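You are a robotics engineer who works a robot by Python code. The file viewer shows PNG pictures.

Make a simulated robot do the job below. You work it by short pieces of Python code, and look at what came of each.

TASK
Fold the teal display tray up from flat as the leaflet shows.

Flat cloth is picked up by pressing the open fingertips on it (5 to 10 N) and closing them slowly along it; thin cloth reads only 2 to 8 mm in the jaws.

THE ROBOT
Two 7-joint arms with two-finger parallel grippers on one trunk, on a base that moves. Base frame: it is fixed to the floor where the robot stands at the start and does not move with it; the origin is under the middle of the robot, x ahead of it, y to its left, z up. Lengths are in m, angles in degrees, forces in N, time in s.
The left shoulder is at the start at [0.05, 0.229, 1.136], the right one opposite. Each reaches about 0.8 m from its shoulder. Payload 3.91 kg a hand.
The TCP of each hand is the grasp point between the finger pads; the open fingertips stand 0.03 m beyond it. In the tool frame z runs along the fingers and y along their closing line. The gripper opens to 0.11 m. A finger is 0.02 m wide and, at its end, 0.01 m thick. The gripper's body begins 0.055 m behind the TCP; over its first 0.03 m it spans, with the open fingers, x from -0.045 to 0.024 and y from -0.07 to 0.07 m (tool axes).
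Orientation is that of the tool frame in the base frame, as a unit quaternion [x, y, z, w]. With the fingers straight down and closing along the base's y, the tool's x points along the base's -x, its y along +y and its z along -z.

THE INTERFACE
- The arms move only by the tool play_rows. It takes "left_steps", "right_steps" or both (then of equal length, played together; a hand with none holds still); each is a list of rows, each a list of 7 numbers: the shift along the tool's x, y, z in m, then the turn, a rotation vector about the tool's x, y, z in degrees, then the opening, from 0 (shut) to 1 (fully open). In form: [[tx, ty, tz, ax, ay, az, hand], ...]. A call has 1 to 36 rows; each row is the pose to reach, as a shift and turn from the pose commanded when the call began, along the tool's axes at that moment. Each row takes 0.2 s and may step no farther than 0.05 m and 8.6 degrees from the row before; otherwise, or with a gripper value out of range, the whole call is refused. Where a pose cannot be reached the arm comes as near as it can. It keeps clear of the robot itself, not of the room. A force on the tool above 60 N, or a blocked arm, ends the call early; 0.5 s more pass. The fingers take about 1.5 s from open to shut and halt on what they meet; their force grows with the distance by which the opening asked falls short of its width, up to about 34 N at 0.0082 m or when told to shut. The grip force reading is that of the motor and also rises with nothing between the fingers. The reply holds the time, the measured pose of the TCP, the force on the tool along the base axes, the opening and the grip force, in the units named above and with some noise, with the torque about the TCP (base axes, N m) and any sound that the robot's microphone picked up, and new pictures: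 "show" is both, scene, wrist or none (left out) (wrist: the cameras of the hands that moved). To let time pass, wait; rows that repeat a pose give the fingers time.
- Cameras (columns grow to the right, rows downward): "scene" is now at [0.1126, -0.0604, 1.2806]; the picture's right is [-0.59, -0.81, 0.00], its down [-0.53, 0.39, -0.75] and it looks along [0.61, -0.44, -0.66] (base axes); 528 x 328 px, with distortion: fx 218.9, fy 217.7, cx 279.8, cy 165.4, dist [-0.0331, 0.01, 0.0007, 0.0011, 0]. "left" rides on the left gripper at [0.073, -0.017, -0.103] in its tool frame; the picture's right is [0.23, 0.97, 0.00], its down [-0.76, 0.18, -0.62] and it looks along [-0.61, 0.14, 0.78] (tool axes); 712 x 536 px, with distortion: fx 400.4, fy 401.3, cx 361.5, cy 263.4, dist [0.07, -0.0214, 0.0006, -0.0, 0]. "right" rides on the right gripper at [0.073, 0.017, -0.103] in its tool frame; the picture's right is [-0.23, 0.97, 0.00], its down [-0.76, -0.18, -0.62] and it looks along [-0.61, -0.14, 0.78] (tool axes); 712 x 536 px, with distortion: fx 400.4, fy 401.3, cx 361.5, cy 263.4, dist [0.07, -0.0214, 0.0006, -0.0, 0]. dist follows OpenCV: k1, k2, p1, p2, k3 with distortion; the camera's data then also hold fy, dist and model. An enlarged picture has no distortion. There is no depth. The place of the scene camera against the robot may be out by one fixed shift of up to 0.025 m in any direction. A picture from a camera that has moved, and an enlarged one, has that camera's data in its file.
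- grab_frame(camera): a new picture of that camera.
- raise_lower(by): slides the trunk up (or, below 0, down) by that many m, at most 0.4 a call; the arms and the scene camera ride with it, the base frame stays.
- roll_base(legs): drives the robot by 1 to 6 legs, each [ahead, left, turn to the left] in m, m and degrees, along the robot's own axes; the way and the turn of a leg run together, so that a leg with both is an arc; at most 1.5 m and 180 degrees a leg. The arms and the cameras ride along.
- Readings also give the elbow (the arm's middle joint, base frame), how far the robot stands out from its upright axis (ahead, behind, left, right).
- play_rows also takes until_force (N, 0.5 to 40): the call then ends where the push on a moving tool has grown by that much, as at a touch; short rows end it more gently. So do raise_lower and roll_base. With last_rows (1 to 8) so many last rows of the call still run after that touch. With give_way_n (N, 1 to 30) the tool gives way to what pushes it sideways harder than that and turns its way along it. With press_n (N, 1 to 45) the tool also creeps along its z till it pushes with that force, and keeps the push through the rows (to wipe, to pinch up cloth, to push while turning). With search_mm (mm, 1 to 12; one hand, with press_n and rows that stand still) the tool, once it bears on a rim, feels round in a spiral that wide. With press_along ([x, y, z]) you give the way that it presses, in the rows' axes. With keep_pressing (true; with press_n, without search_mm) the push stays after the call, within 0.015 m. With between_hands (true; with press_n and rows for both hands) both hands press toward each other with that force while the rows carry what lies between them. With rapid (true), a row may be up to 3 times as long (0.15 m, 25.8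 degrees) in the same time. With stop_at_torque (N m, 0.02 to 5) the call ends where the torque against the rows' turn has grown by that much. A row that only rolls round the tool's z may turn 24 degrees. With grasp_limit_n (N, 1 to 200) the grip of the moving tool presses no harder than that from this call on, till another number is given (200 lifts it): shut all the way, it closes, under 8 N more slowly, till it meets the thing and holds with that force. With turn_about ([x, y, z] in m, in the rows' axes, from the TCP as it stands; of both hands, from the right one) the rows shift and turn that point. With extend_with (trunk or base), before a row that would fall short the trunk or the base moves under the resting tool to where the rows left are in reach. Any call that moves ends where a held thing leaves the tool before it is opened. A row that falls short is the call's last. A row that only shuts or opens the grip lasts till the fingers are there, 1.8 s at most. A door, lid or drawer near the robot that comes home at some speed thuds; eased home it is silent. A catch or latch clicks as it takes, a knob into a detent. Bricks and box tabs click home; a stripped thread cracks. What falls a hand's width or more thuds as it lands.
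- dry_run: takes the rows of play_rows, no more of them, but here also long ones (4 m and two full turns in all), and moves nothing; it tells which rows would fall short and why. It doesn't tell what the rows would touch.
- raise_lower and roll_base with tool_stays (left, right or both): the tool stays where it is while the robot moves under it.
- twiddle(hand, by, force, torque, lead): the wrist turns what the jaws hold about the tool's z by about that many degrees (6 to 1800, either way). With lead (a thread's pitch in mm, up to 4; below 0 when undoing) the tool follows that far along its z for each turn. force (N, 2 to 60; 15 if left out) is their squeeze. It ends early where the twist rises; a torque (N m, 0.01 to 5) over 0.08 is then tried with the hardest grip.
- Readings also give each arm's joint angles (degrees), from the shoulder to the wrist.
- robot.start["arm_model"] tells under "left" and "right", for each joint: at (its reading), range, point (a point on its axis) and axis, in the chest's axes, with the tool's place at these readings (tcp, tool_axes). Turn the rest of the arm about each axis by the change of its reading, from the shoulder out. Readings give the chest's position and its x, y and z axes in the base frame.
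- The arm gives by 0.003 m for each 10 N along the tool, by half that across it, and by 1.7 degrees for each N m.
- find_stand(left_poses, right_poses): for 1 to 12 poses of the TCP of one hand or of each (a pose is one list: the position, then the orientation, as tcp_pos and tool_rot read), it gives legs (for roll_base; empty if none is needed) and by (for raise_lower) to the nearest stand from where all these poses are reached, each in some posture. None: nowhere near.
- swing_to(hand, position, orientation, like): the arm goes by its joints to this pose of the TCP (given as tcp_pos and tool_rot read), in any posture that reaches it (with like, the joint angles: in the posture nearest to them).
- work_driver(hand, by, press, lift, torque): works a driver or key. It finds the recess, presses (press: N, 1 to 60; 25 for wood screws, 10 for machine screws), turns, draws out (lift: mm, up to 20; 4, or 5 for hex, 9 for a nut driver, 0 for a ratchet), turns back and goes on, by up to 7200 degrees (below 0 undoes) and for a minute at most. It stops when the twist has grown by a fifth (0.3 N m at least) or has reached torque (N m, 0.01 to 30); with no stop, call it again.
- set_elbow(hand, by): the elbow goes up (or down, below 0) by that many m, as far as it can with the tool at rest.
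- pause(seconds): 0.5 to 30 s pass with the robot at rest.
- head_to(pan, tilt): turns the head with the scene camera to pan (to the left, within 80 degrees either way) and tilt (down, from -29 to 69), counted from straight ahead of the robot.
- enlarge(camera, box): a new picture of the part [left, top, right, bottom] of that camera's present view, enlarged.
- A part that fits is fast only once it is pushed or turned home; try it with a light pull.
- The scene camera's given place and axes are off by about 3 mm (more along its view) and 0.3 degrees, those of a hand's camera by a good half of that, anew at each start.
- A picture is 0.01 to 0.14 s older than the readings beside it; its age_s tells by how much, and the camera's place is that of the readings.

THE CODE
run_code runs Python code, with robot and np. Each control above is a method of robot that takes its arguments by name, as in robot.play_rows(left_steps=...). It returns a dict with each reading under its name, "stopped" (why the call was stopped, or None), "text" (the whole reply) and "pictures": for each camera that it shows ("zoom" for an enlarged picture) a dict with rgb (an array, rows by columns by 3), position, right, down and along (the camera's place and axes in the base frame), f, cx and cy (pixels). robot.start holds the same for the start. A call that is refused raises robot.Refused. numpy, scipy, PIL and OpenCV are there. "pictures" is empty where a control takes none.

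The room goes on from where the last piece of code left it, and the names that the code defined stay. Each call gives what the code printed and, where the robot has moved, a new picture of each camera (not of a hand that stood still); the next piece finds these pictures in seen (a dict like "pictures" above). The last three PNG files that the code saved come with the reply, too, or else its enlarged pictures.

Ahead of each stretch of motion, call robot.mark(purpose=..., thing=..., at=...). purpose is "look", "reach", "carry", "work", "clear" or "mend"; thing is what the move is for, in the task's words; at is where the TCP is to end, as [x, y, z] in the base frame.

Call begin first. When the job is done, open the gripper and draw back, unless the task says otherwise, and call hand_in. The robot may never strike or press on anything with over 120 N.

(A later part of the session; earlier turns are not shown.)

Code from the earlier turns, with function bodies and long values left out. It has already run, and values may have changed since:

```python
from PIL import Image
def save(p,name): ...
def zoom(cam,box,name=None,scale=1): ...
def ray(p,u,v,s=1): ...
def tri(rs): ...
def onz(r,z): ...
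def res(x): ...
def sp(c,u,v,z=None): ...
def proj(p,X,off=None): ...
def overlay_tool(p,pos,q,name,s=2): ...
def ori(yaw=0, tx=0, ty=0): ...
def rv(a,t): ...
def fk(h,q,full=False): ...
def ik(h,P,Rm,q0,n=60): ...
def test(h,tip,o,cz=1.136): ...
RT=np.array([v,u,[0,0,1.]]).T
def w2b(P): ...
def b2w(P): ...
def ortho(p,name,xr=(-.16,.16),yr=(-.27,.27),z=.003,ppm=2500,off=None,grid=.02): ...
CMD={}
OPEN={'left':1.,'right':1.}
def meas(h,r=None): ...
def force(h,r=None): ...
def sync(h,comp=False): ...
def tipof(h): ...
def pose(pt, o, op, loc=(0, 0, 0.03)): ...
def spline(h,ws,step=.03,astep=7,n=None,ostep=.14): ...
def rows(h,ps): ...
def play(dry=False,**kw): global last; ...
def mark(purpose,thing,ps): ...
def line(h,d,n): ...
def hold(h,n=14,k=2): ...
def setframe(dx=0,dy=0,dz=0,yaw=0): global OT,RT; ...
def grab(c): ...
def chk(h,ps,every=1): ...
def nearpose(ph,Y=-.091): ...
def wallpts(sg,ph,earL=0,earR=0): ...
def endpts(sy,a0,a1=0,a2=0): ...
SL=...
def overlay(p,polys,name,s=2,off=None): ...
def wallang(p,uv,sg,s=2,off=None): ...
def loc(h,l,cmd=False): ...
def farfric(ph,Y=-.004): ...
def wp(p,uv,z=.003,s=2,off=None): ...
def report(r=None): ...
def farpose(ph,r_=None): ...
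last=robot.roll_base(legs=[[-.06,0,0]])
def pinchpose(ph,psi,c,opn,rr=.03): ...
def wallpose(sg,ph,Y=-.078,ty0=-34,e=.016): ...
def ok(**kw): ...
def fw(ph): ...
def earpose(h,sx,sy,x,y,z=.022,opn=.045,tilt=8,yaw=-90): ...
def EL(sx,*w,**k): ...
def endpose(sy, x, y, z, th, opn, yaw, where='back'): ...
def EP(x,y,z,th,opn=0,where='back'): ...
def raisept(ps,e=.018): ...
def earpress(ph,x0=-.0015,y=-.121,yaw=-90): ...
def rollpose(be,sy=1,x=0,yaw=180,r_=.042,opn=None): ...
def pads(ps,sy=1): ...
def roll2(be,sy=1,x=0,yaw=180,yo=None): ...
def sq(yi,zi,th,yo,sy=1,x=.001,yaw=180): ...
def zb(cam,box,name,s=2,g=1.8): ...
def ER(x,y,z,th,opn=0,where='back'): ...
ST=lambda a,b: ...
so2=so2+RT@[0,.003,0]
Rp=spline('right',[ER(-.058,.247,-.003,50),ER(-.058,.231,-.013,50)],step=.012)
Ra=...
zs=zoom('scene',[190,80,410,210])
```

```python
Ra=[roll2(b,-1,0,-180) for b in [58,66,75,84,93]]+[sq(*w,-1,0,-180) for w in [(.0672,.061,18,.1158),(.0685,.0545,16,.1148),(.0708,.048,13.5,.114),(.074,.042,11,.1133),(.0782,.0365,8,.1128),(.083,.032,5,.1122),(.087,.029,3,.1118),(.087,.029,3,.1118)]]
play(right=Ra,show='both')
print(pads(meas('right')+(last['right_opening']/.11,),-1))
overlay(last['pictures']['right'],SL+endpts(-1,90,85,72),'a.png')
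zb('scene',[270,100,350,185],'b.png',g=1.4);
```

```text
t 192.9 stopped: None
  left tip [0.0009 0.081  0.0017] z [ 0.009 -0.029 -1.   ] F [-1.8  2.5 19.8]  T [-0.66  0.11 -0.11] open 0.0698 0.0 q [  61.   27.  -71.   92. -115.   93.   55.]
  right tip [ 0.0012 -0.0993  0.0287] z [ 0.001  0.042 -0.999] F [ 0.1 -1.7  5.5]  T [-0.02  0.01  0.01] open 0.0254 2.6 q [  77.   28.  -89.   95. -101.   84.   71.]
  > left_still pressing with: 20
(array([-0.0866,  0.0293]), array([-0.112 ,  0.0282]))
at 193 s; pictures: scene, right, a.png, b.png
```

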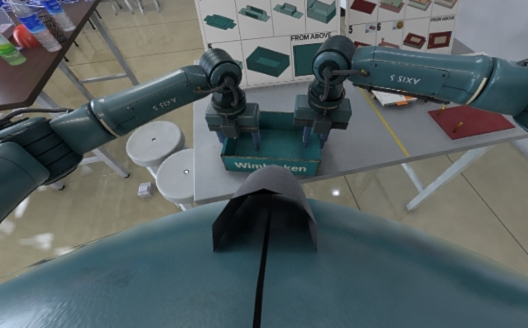

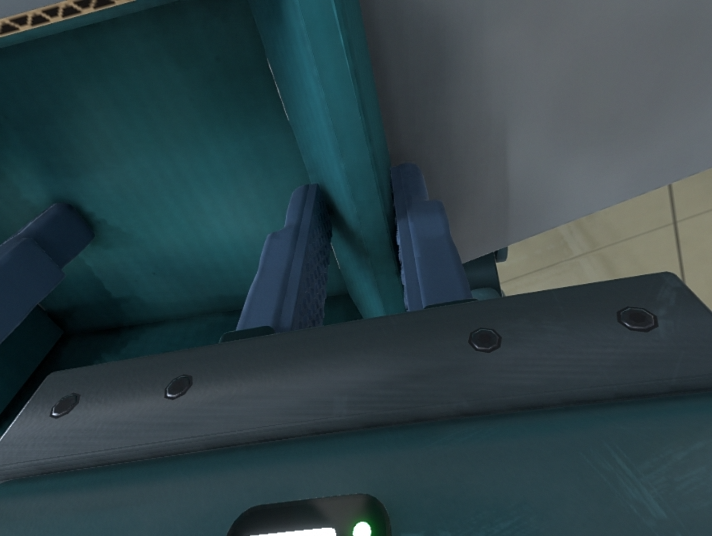

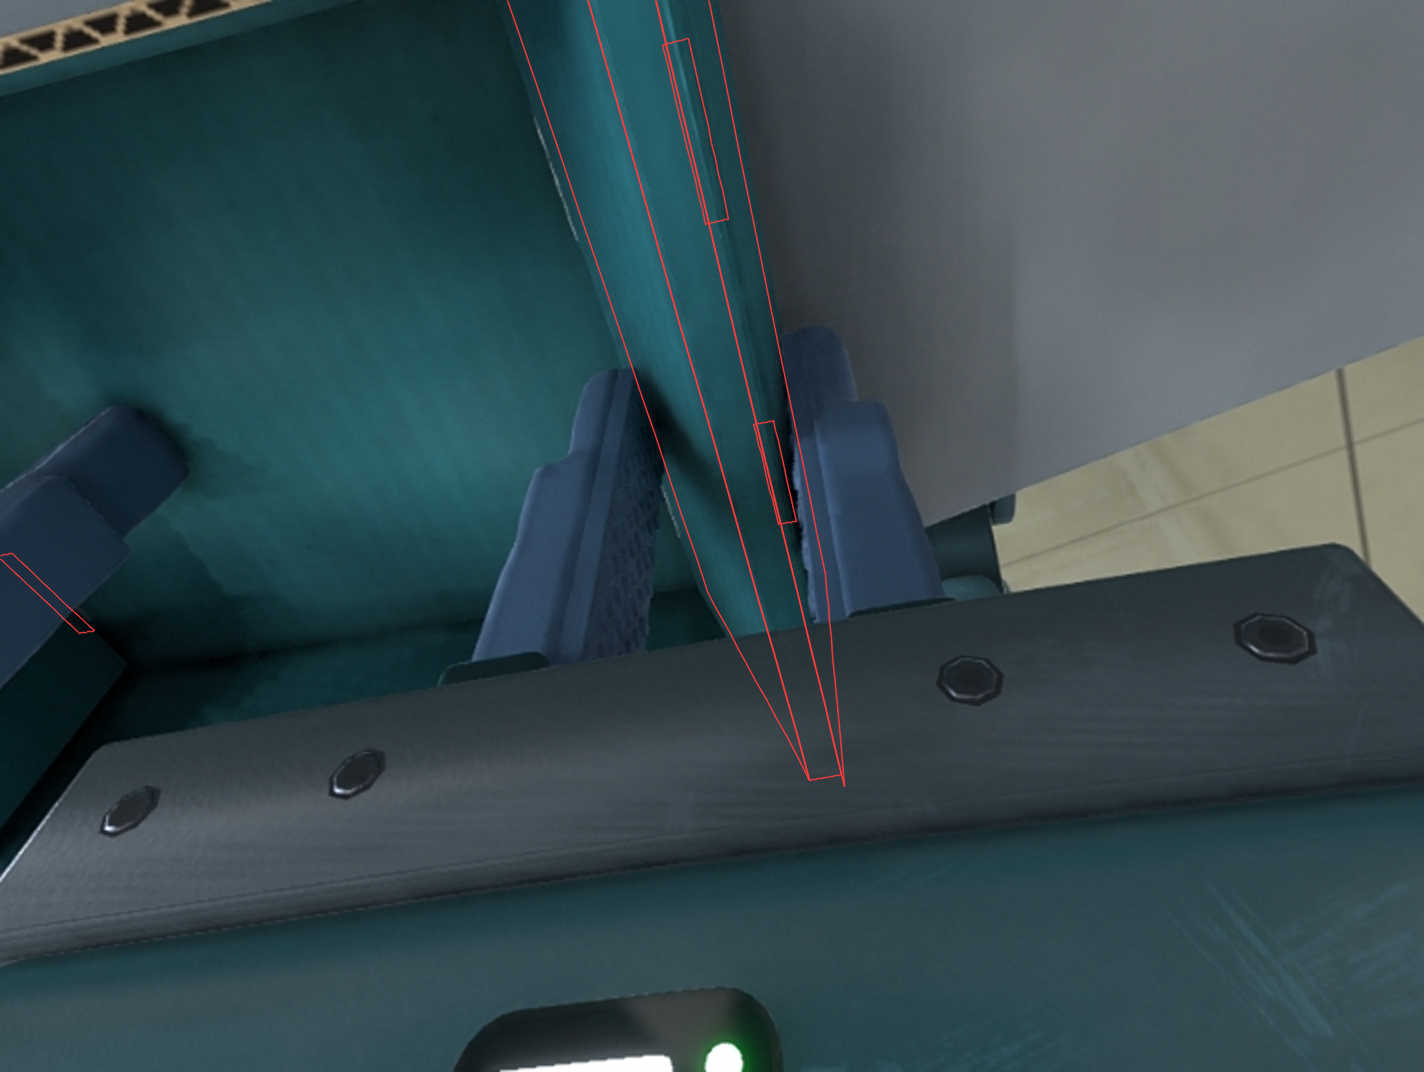

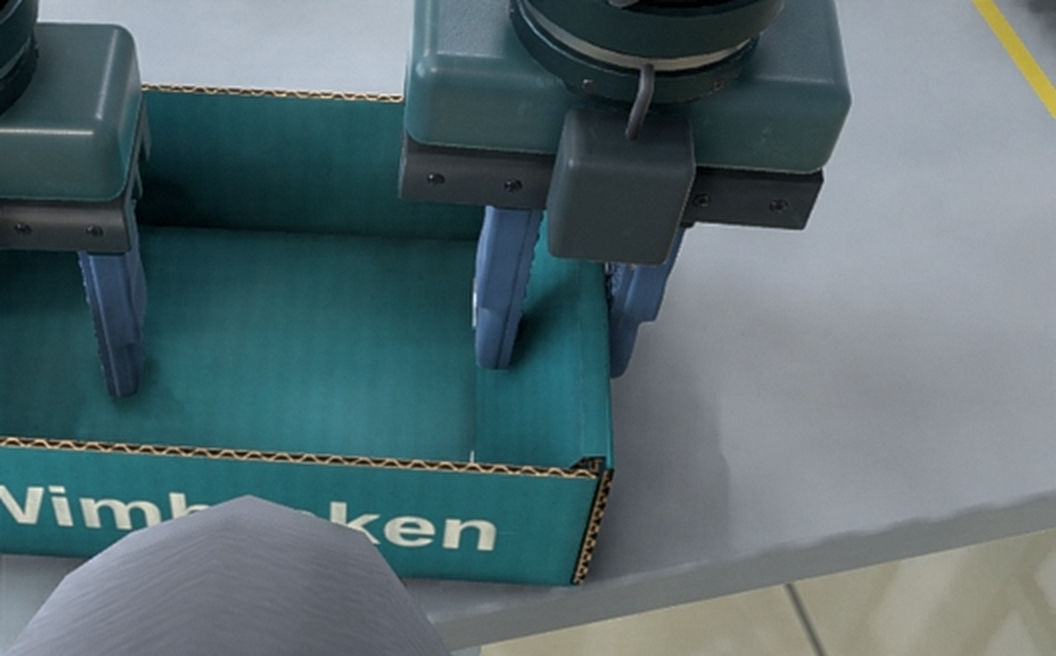

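```python
def PRr(y,z,t,o): return pose([0,-y,z],(-180,t,0),o)
Ra=[PRr(*w) for w in [(.101,.0292,4,.021),(.1028,.0295,6,.016),(.1045,.0297,7.5,.011),(.1052,.0297,7,.005),(.1057,.0296,5.5,0),(.106,.0295,4,0),(.1062,.0293,2.5,0),(.1063,.029,1,0),(.1063,.029,.5,0),(.1063,.029,.5,0),(.1063,.029,.5,0)]]
mark('work','press the right inner wall out against the ears',Ra);play(right=Ra,show='both',grasp_limit_n=32)
zb('scene',[270,100,350,185],'b.png',g=1.4);zb('left',[560,250,712,400],'a.png',1,2.2);
```

```text
t 195.2 stopped: None
  left tip [0.0009 0.0809 0.0016] z [ 0.007 -0.029 -1.   ] F [-3.3  3.2 21.7] ('mean', array([-3.4,  3.3, 20.7])) T [-0.67  0.15 -0.08] open 0.0697 0.1 q [  61.   27.  -71.   91. -115.   93.   55.]
  right tip [-0.0007 -0.1034  0.0298] z [-0.007  0.021 -1.   ] F [-0.7  0.4  5.3] ('mean', array([-0.2, -0.8,  5.3])) T [ 0.51  0.1  -0.04] open 0.0151 34.4 q [  77.   28.  -89.   95. -101.   85.   71.]
  > left_still pressing with: 20
at 196 s; pictures: scene, right, b.png, a.png
```

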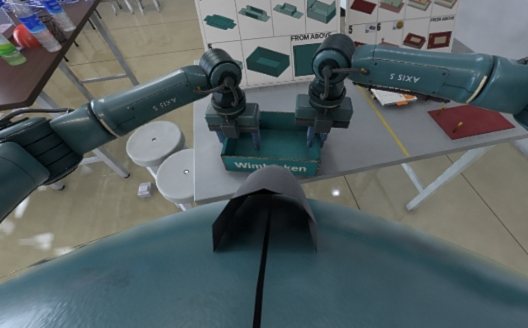

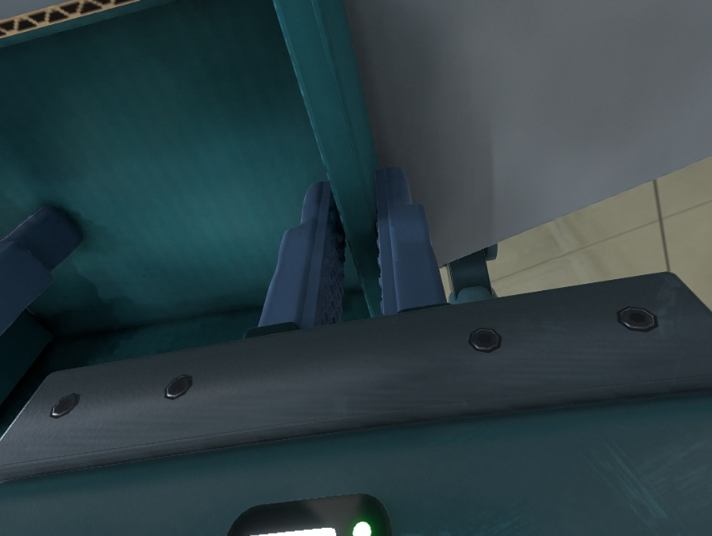

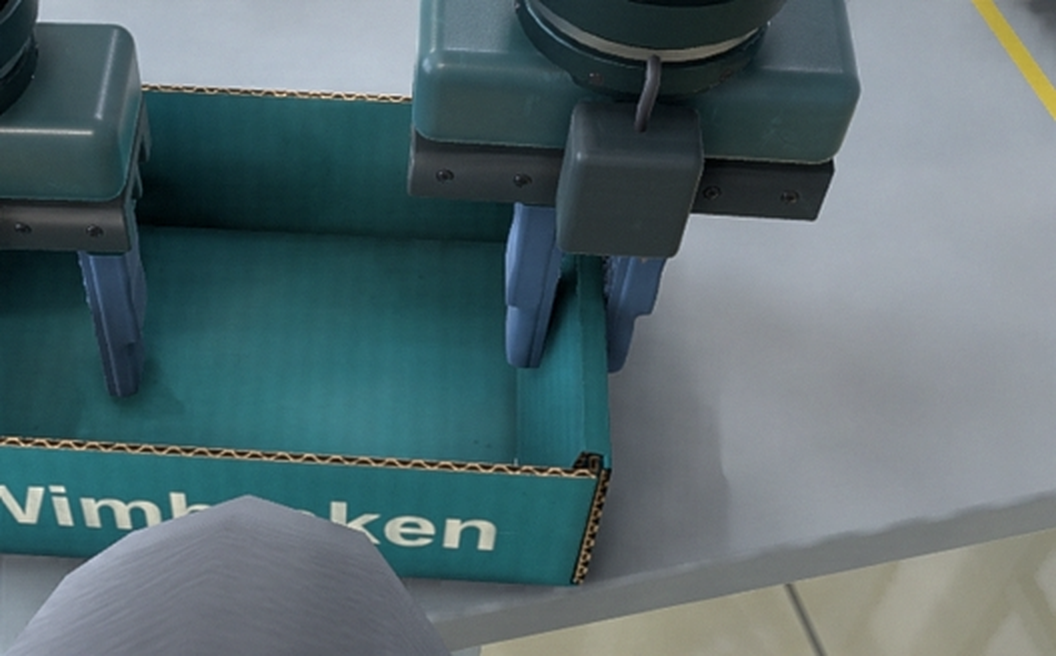

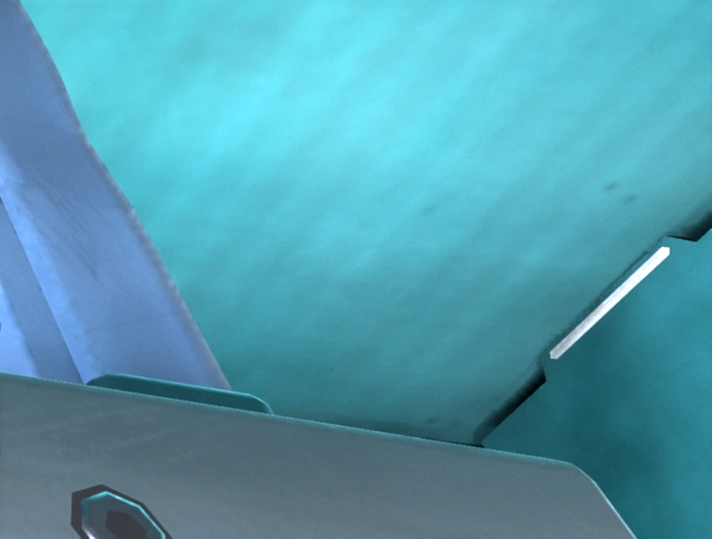

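```python
Ra=[PRr(*w) for w in [(.1056,.0303,2.5,0),(.1052,.0312,4.5,0),(.1052,.0316,6,0),(.1055,.0318,7,0),(.1055,.0318,7,0),(.1055,.0318,7,0)]]
play(right=Ra,show='none')
if last['right_opening']<.0135:
    Ra=[PRr(*w) for w in [(.1057,.0318,5.8,0),(.1059,.0317,4.5,0),(.106,.0316,3.2,0),(.1062,.0314,2,0),(.1063,.031,1,0),(.1063,.031,1,0),(.1063,.031,1,0)]]
    play(right=Ra,show='both')
zb('scene',[270,100,350,185],'b.png',g=1.4);zb('left',[560,250,712,400],'a.png',1,2.2);
```

```text
t 197.3 stopped: None
  left tip [0.0009 0.0809 0.0015] z [ 0.006 -0.032 -0.999] F [-3.5  3.3 21.1] ('mean', array([-3.8,  2.4, 21.4])) T [-0.69  0.16 -0.11] open 0.0697 0.1 q [  61.   27.  -71.   91. -115.   93.   55.]
  right tip [ 0.0009 -0.1075  0.0311] z [-0.002  0.085 -0.996] F [0.9 0.9 0.4] ('mean', array([0.7, 1. , 0.8])) T [-1.11 -0.05 -0.01] open 0.0107 33.8 q [  76.   31.  -88.   97. -100.   82.   70.]
  > left_still pressing with: 20
t 198.8 stopped: None
  left tip [0.001  0.0808 0.0015] z [ 0.006 -0.032 -0.999] F [-3.3  3.3 21.3] ('mean', array([-4.1,  3.6, 21.4])) T [-0.69  0.16 -0.11] open 0.0697 0.2 q [  61.   27.  -71.   91. -115.   93.   55.]
  right tip [ 0.0002 -0.1078  0.031 ] z [-0.002  0.008 -1.   ] F [ 1.  -3.1  0.1] ('mean', array([ 0.8, -3.1,  0.2])) T [-0.28  0.02  0.  ] open 0.0084 27.7 q [  78.   28.  -90.   95. -101.   85.   71.]
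  > left_still pressing with: 20
at 199 s; pictures: scene, right, b.png, a.png
```

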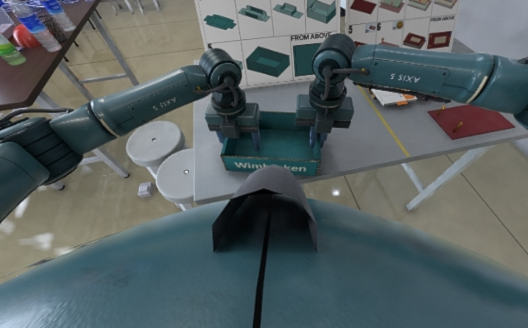

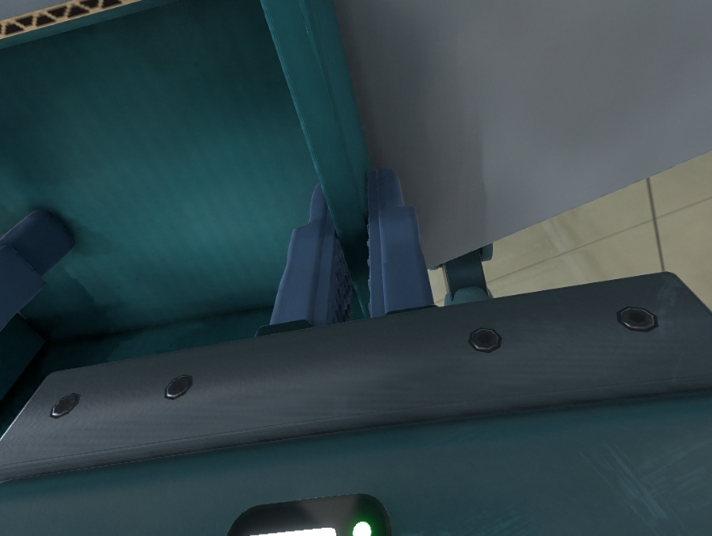

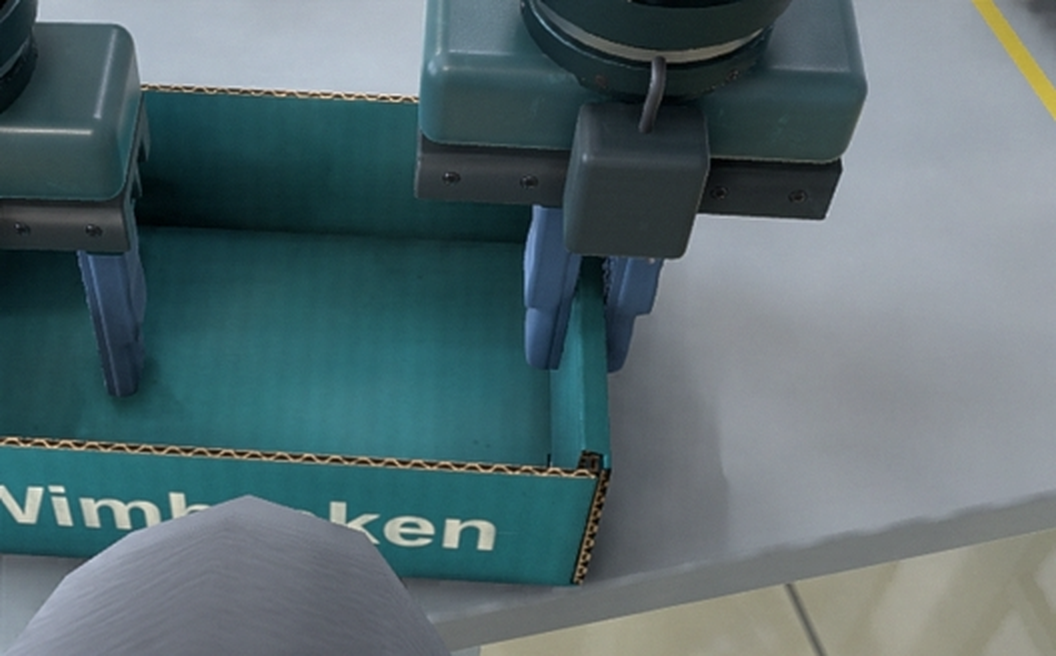

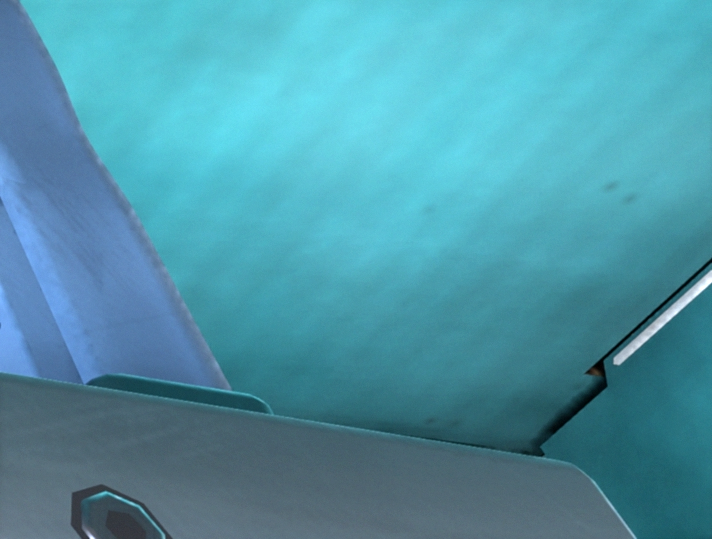

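```python
print(tipof('left'),tipof('right'),force('left'),force('right'))
print(CMD,OPEN)
zb('scene',[200,90,350,190],'a.png',s=2)
zb('left',[500,230,712,420],'b.png',s=2)
```

```text
[0.001  0.0808 0.0015] [ 0.0002 -0.1078  0.031 ] [-3.2509  3.329  21.3   ] [ 0.9951 -3.1016  0.1   ]
{'left': (array([0.0008, 0.0811, 0.0266]), array([[ 1.    , -0.0015,  0.008 ],
       [-0.0013, -0.9998, -0.0184],
       [ 0.008 ,  0.0184, -0.9998]])), 'right': (array([ 0.    , -0.1068,  0.061 ]), array([[ 1.    ,  0.    ,  0.    ],
       [ 0.    , -0.9998,  0.0175],
       [ 0.    , -0.0175, -0.9998]]))} {'left': 0.6363636363636365, 'right': 0.0}
at 199 s; pictures: a.png, b.png
```

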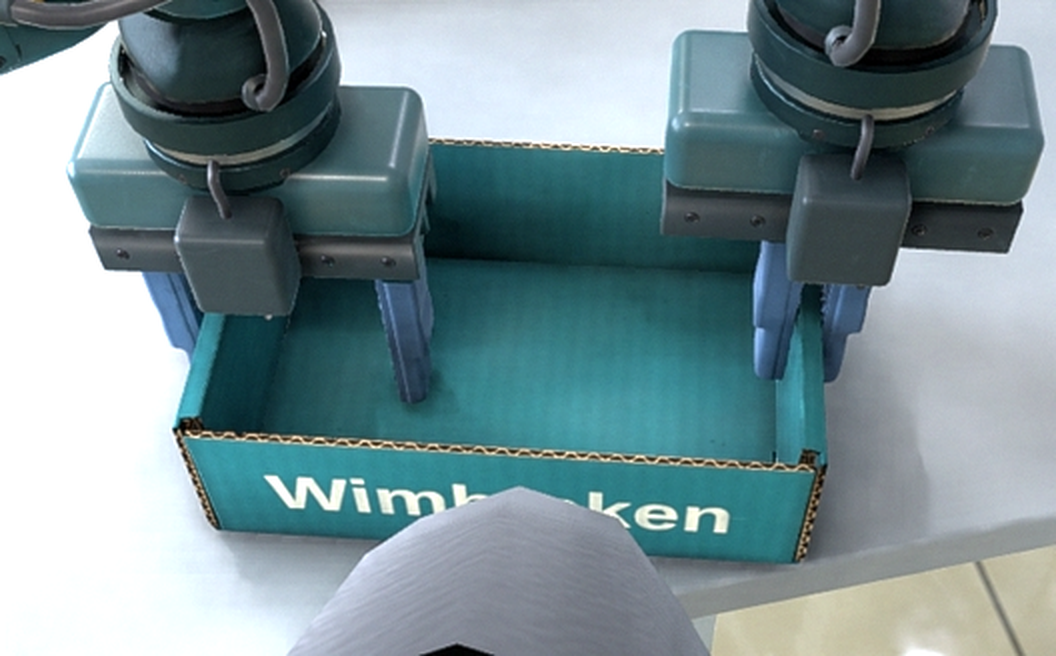

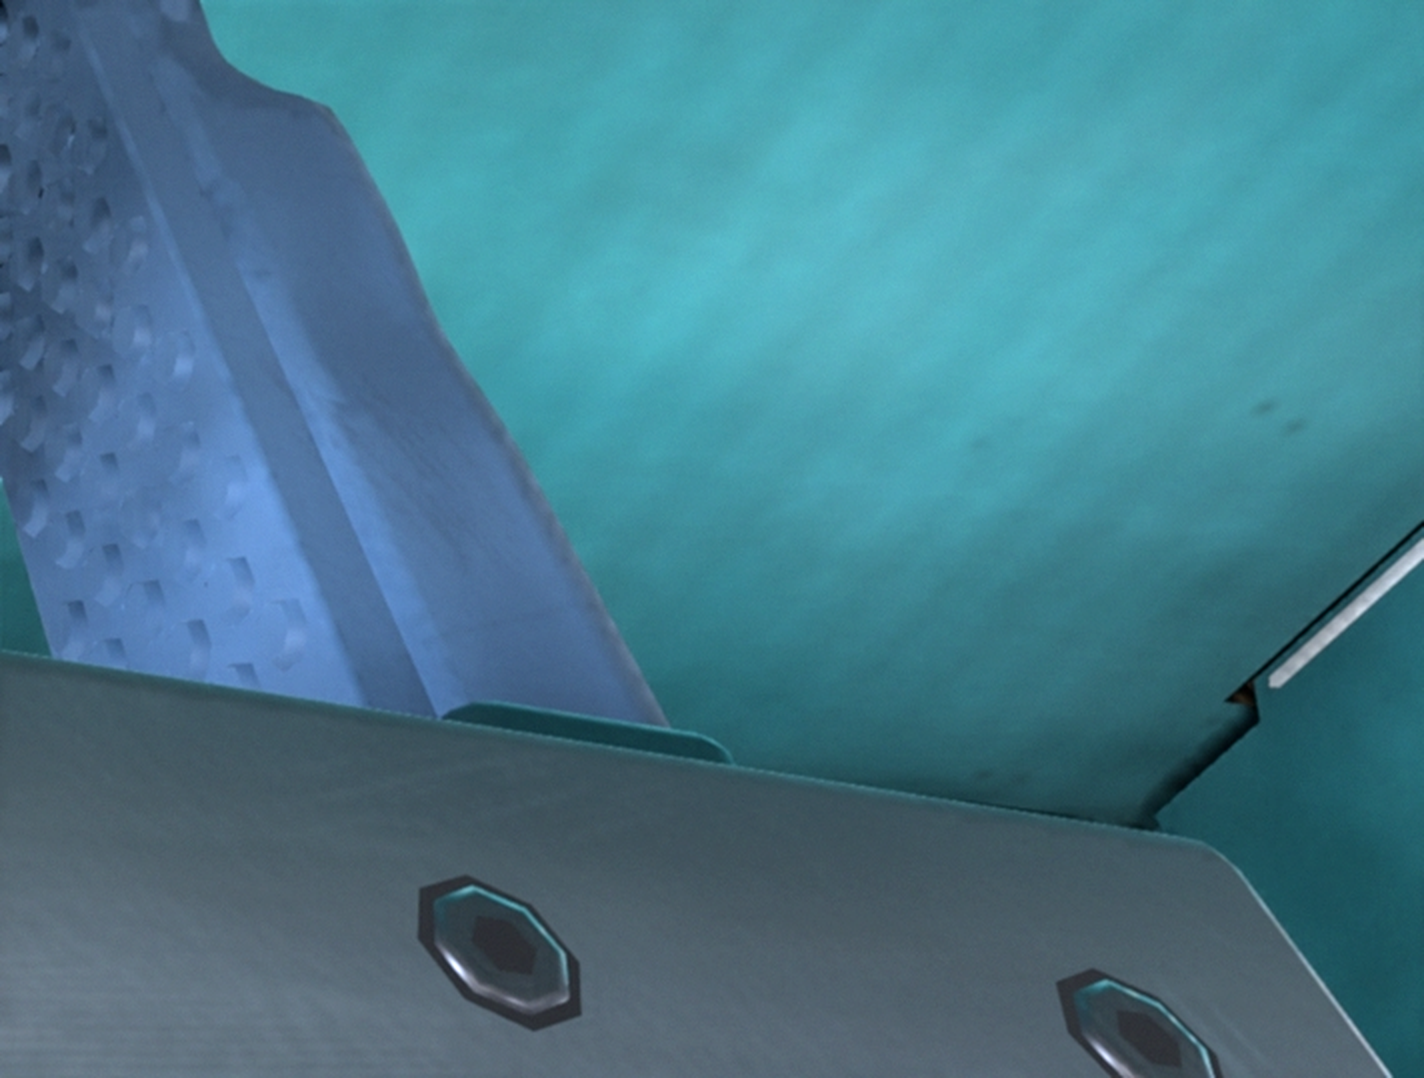

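```python
ps=[PRr(.1075,z,0,0) for z in np.arange(.029,.0149,-.002)]
ps+= [ps[-1]]*4
mark('work','teal display tray: right inner wall down into its slots',ps)
play(right=ps,grasp_limit_n=12)
zb('left',[560,250,712,400],'b.png',s=1)
zb('scene',[270,100,350,185],'a.png',s=2)
```

```text
t 201.3 stopped: None
  left tip [0.001  0.0809 0.0016] z [ 0.009 -0.029 -1.   ] F [-1.5  2.  20.8] ('mean', array([-1.9,  2.9, 20.4])) T [-0.68  0.16 -0.11] open 0.0698 0.0 q [  61.   27.  -71.   91. -115.   93.   55.]
  right tip [ 0.0012 -0.1077  0.0223] z [-0.003 -0.005 -1.   ] F [-1.9 -4.4 15.5] ('mean', array([-2.4, -4.4, 16.1])) T [-0.14 -0.    0.  ] open 0.009 13.4 q [  77.   27.  -90.   94. -102.   85.   71.]
  > left_still pressing with: 20
  > heard: click, click
at 201 s; pictures: scene, right, b.png, a.png
```

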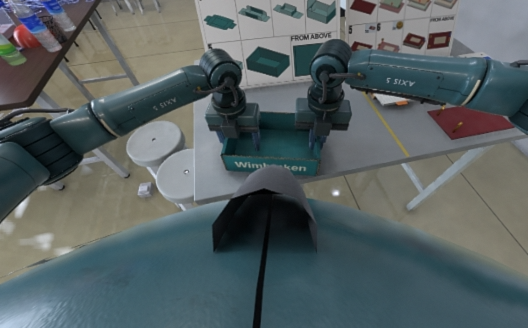

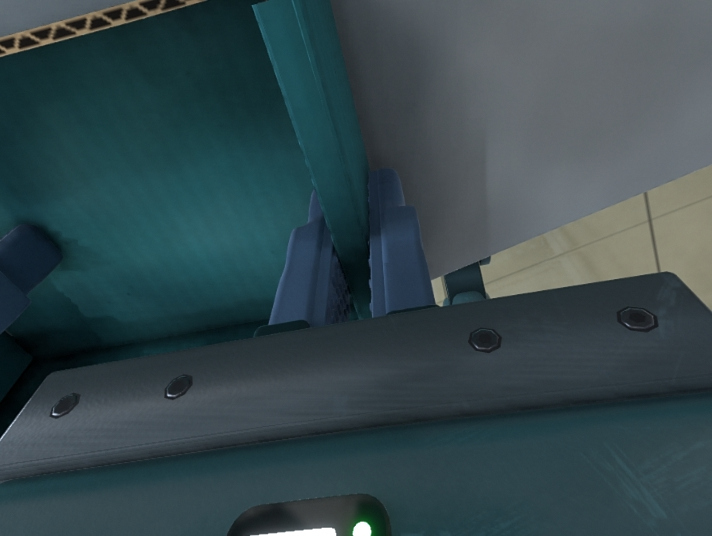

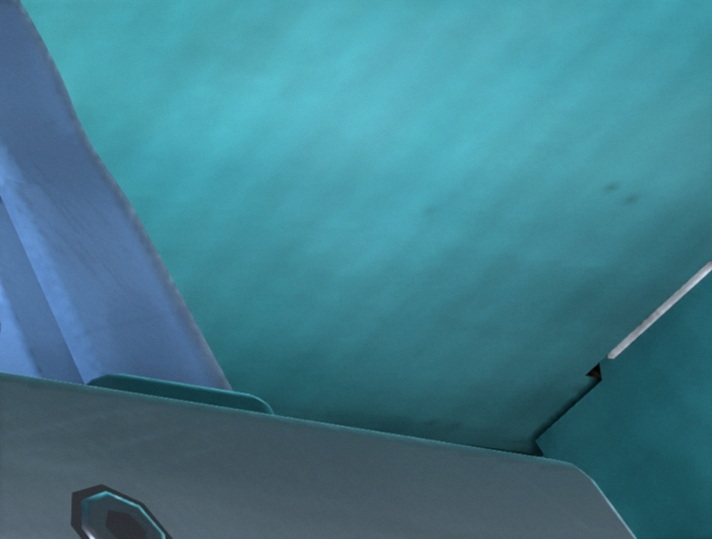

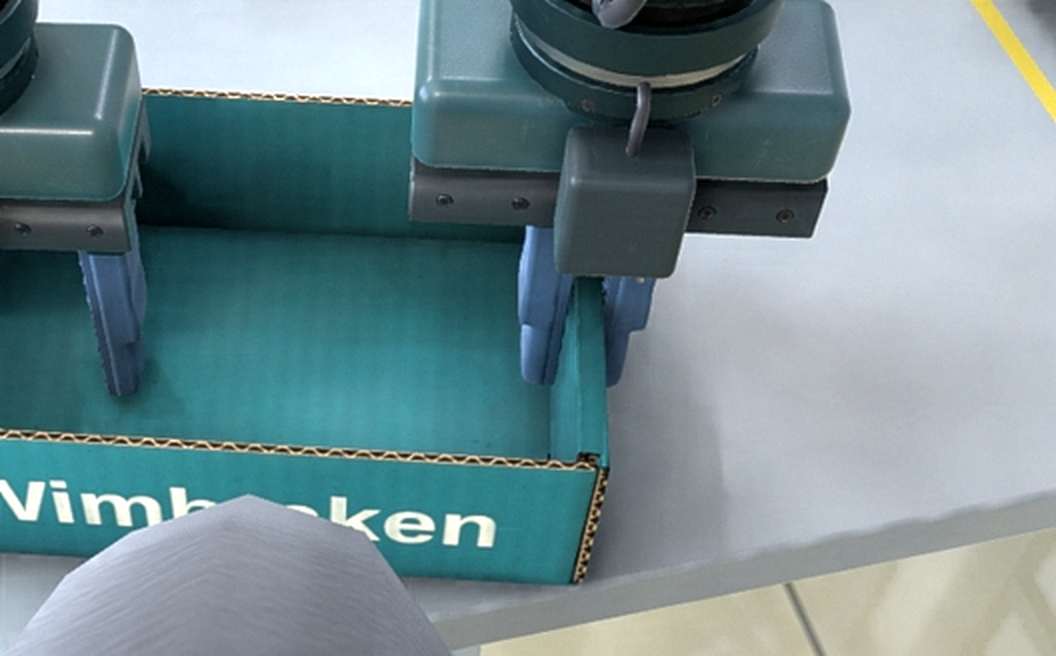

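```python
p,R=meas('left');CMD['left']=(p-force('left')*.00055,R)
PL_=lambda x,y,z,o: pose([x,y,z],(180,0,0),o)
PR_=lambda x,y,z,o: pose([x,y,z],(-180,0,0),o)
zl=[-.004,.002,.007,.015,.030,.052,.078,.104,.128,.148,.163,.172,.175]
yl=[.081,.081,.082,.083,.085,.088,.093,.104,.122,.144,.164,.176,.180]
zr=[.018,.021,.022,.026,.038,.057,.080,.104,.128,.148,.163,.172,.175]
yr=[.1075,.1075,.1075,.1075,.1075,.1075,.109,.118,.134,.155,.174,.186,.190]
L=[PL_(.001,y,z,.07) for y,z in zip(yl,zl)]
Rr=[PR_(0,-y,z,.045) for y,z in zip(yr,zr)]
play(left=L,right=Rr,dry=True)
```

```text
every row is in reach
at 201 s; pictures: scene
```

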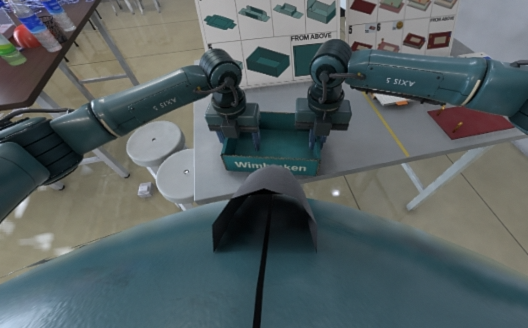

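```python
mark('clear','teal display tray',Rr)
play(left=L,right=Rr)
zb('scene',[205,95,335,185],'a.png',s=2,g=1.6)
```

```text
t 205.1 stopped: None
  left tip [0.0006 0.178  0.1798] z [-0.006  0.025 -1.   ] F [ 0.1 -0.2  0. ]  T [-0.01  0.05  0.01] open 0.07 0.0 q [ 89.  42. -78.  97. -90. 103.  51.]
  right tip [ 0.0012 -0.1889  0.1742] z [-0.003 -0.005 -1.   ] F [-0.6 -0.2  0.5]  T [ 0.02  0.   -0.01] open 0.0451 0.1 q [ 91.  41. -82. 103. -87.  99.  66.]
at 205 s; pictures: scene, right, left, a.png
```

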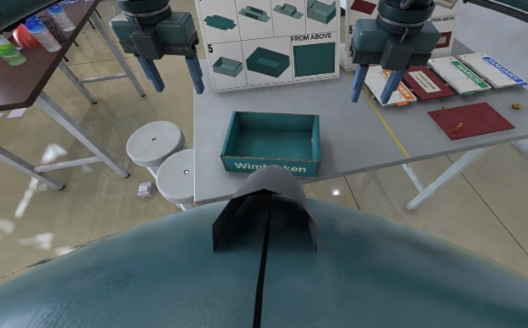

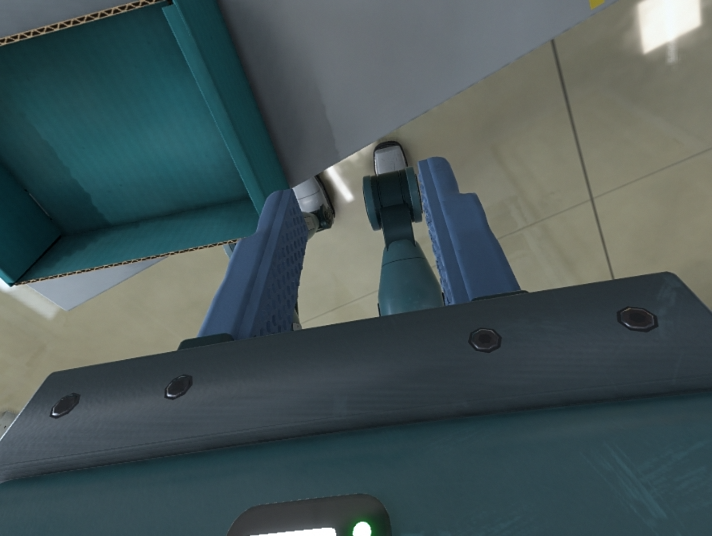

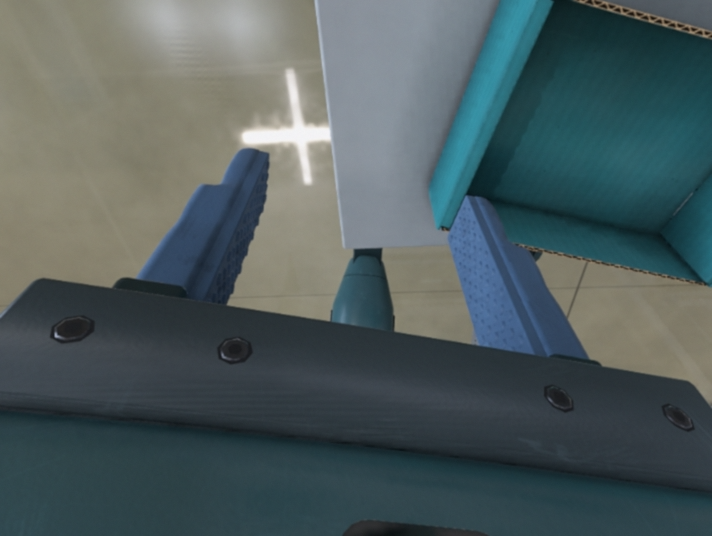

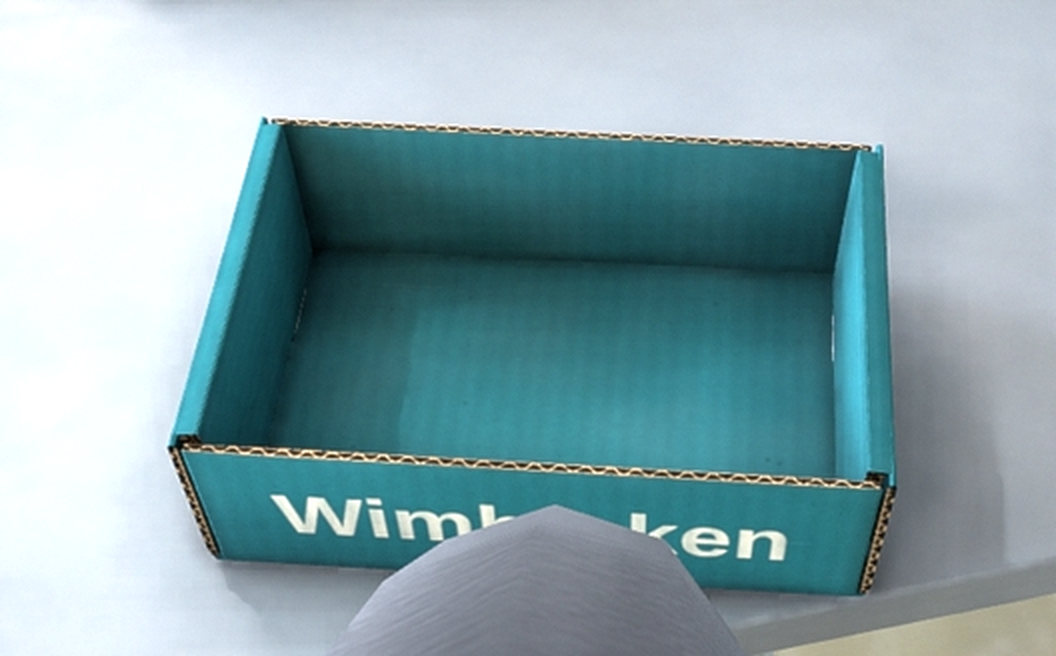

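```python
r=robot.pause(seconds=3);print([l for l in r['text'].split('\n') if 'heard' in l])
a=zoom('left',[600,140,712,290]);b=zoom('right',[0,140,112,290])
im=np.hstack([np.clip(x['rgb'].astype(float)*1.9,0,255).astype(np.uint8) for x in (b,a)])
Image.fromarray(im).save('tabs.png')
zb('scene',[195,0,345,95],'leaf.png',s=2,g=1.3)
zb('scene',[205,95,335,185],'a.png',s=2,g=1.6)
```

```text
[]
at 208 s; pictures: scene, tabs.png, leaf.png, a.png
```

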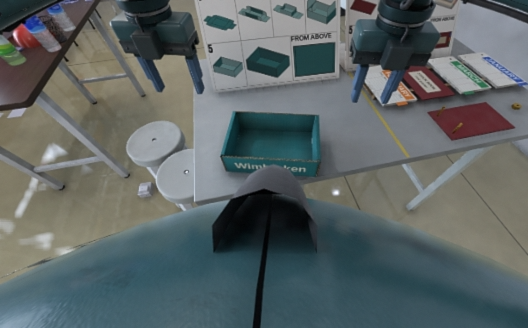

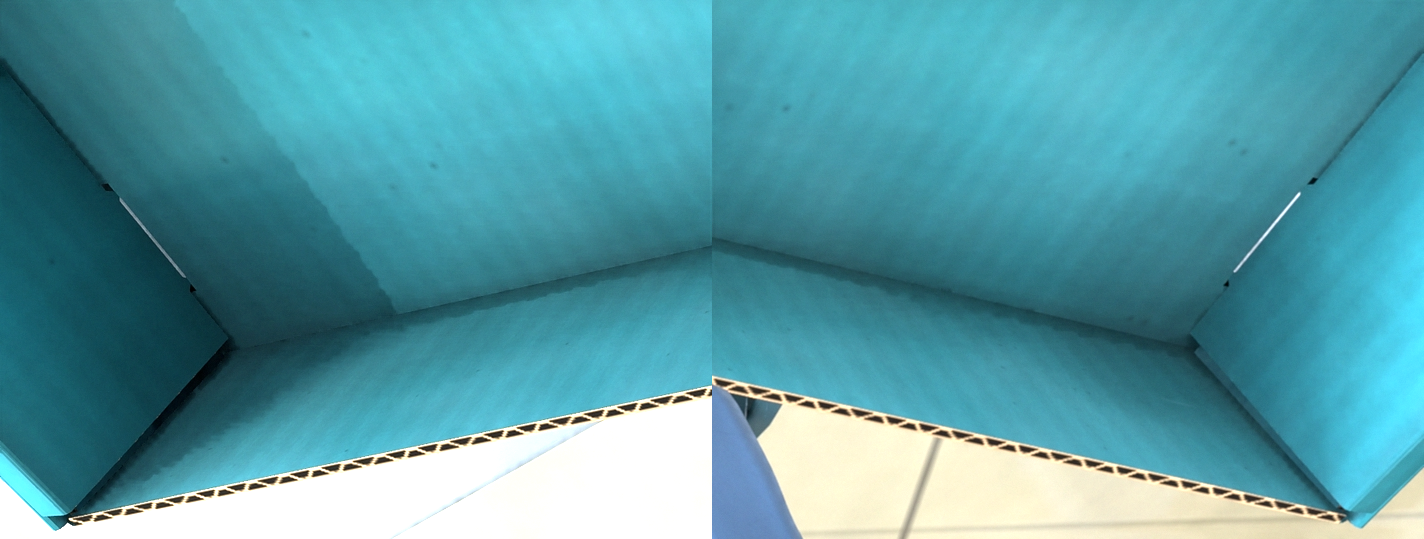

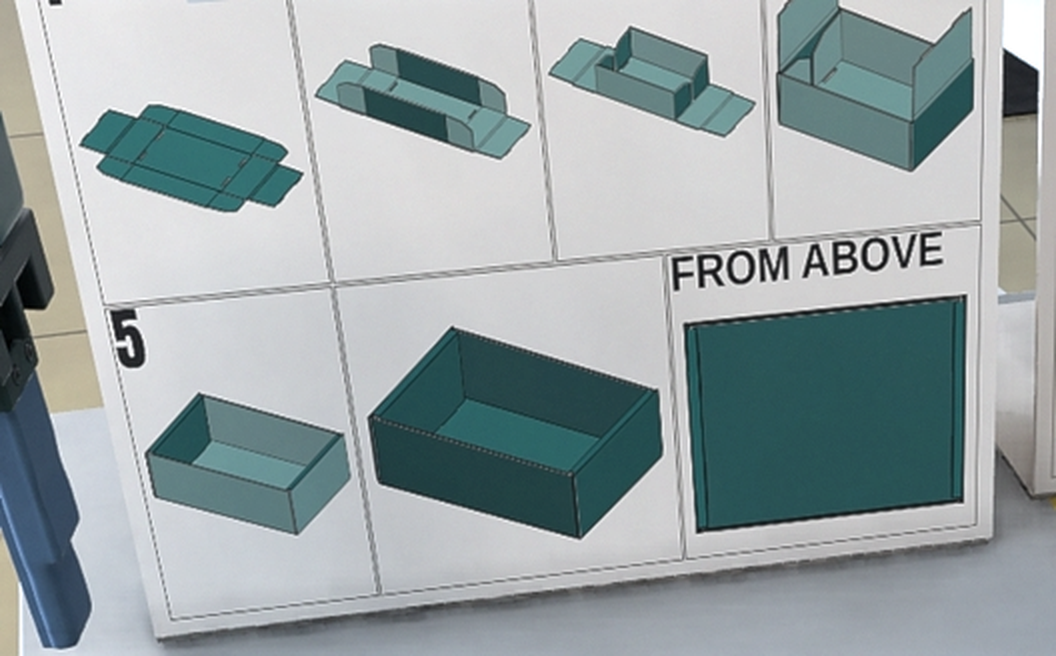

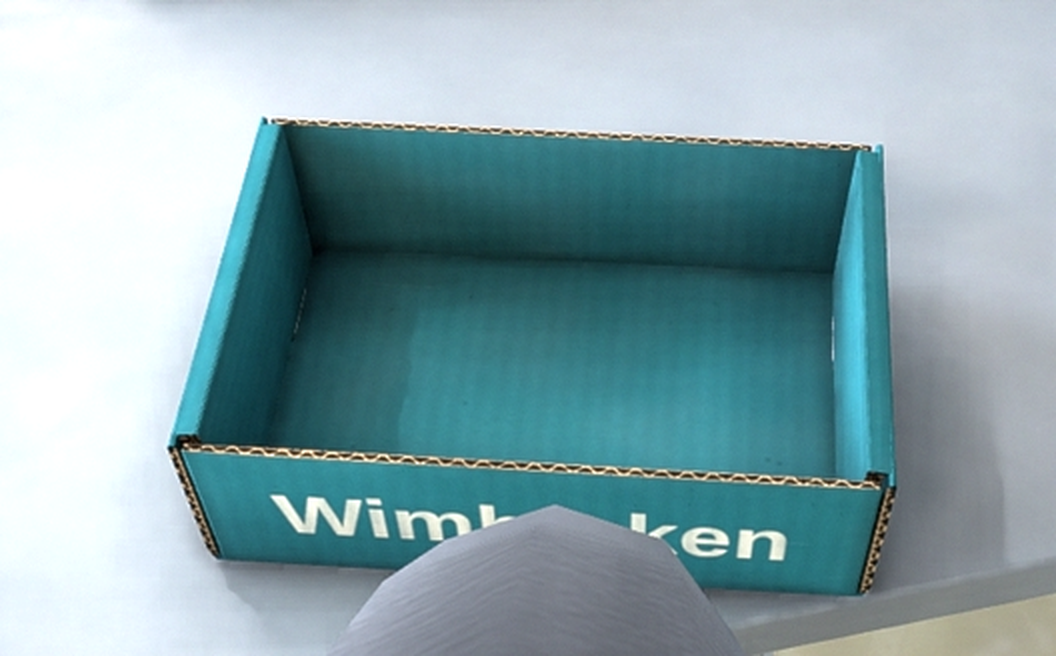

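Request:
hand_in()

```text
Handed in.
```

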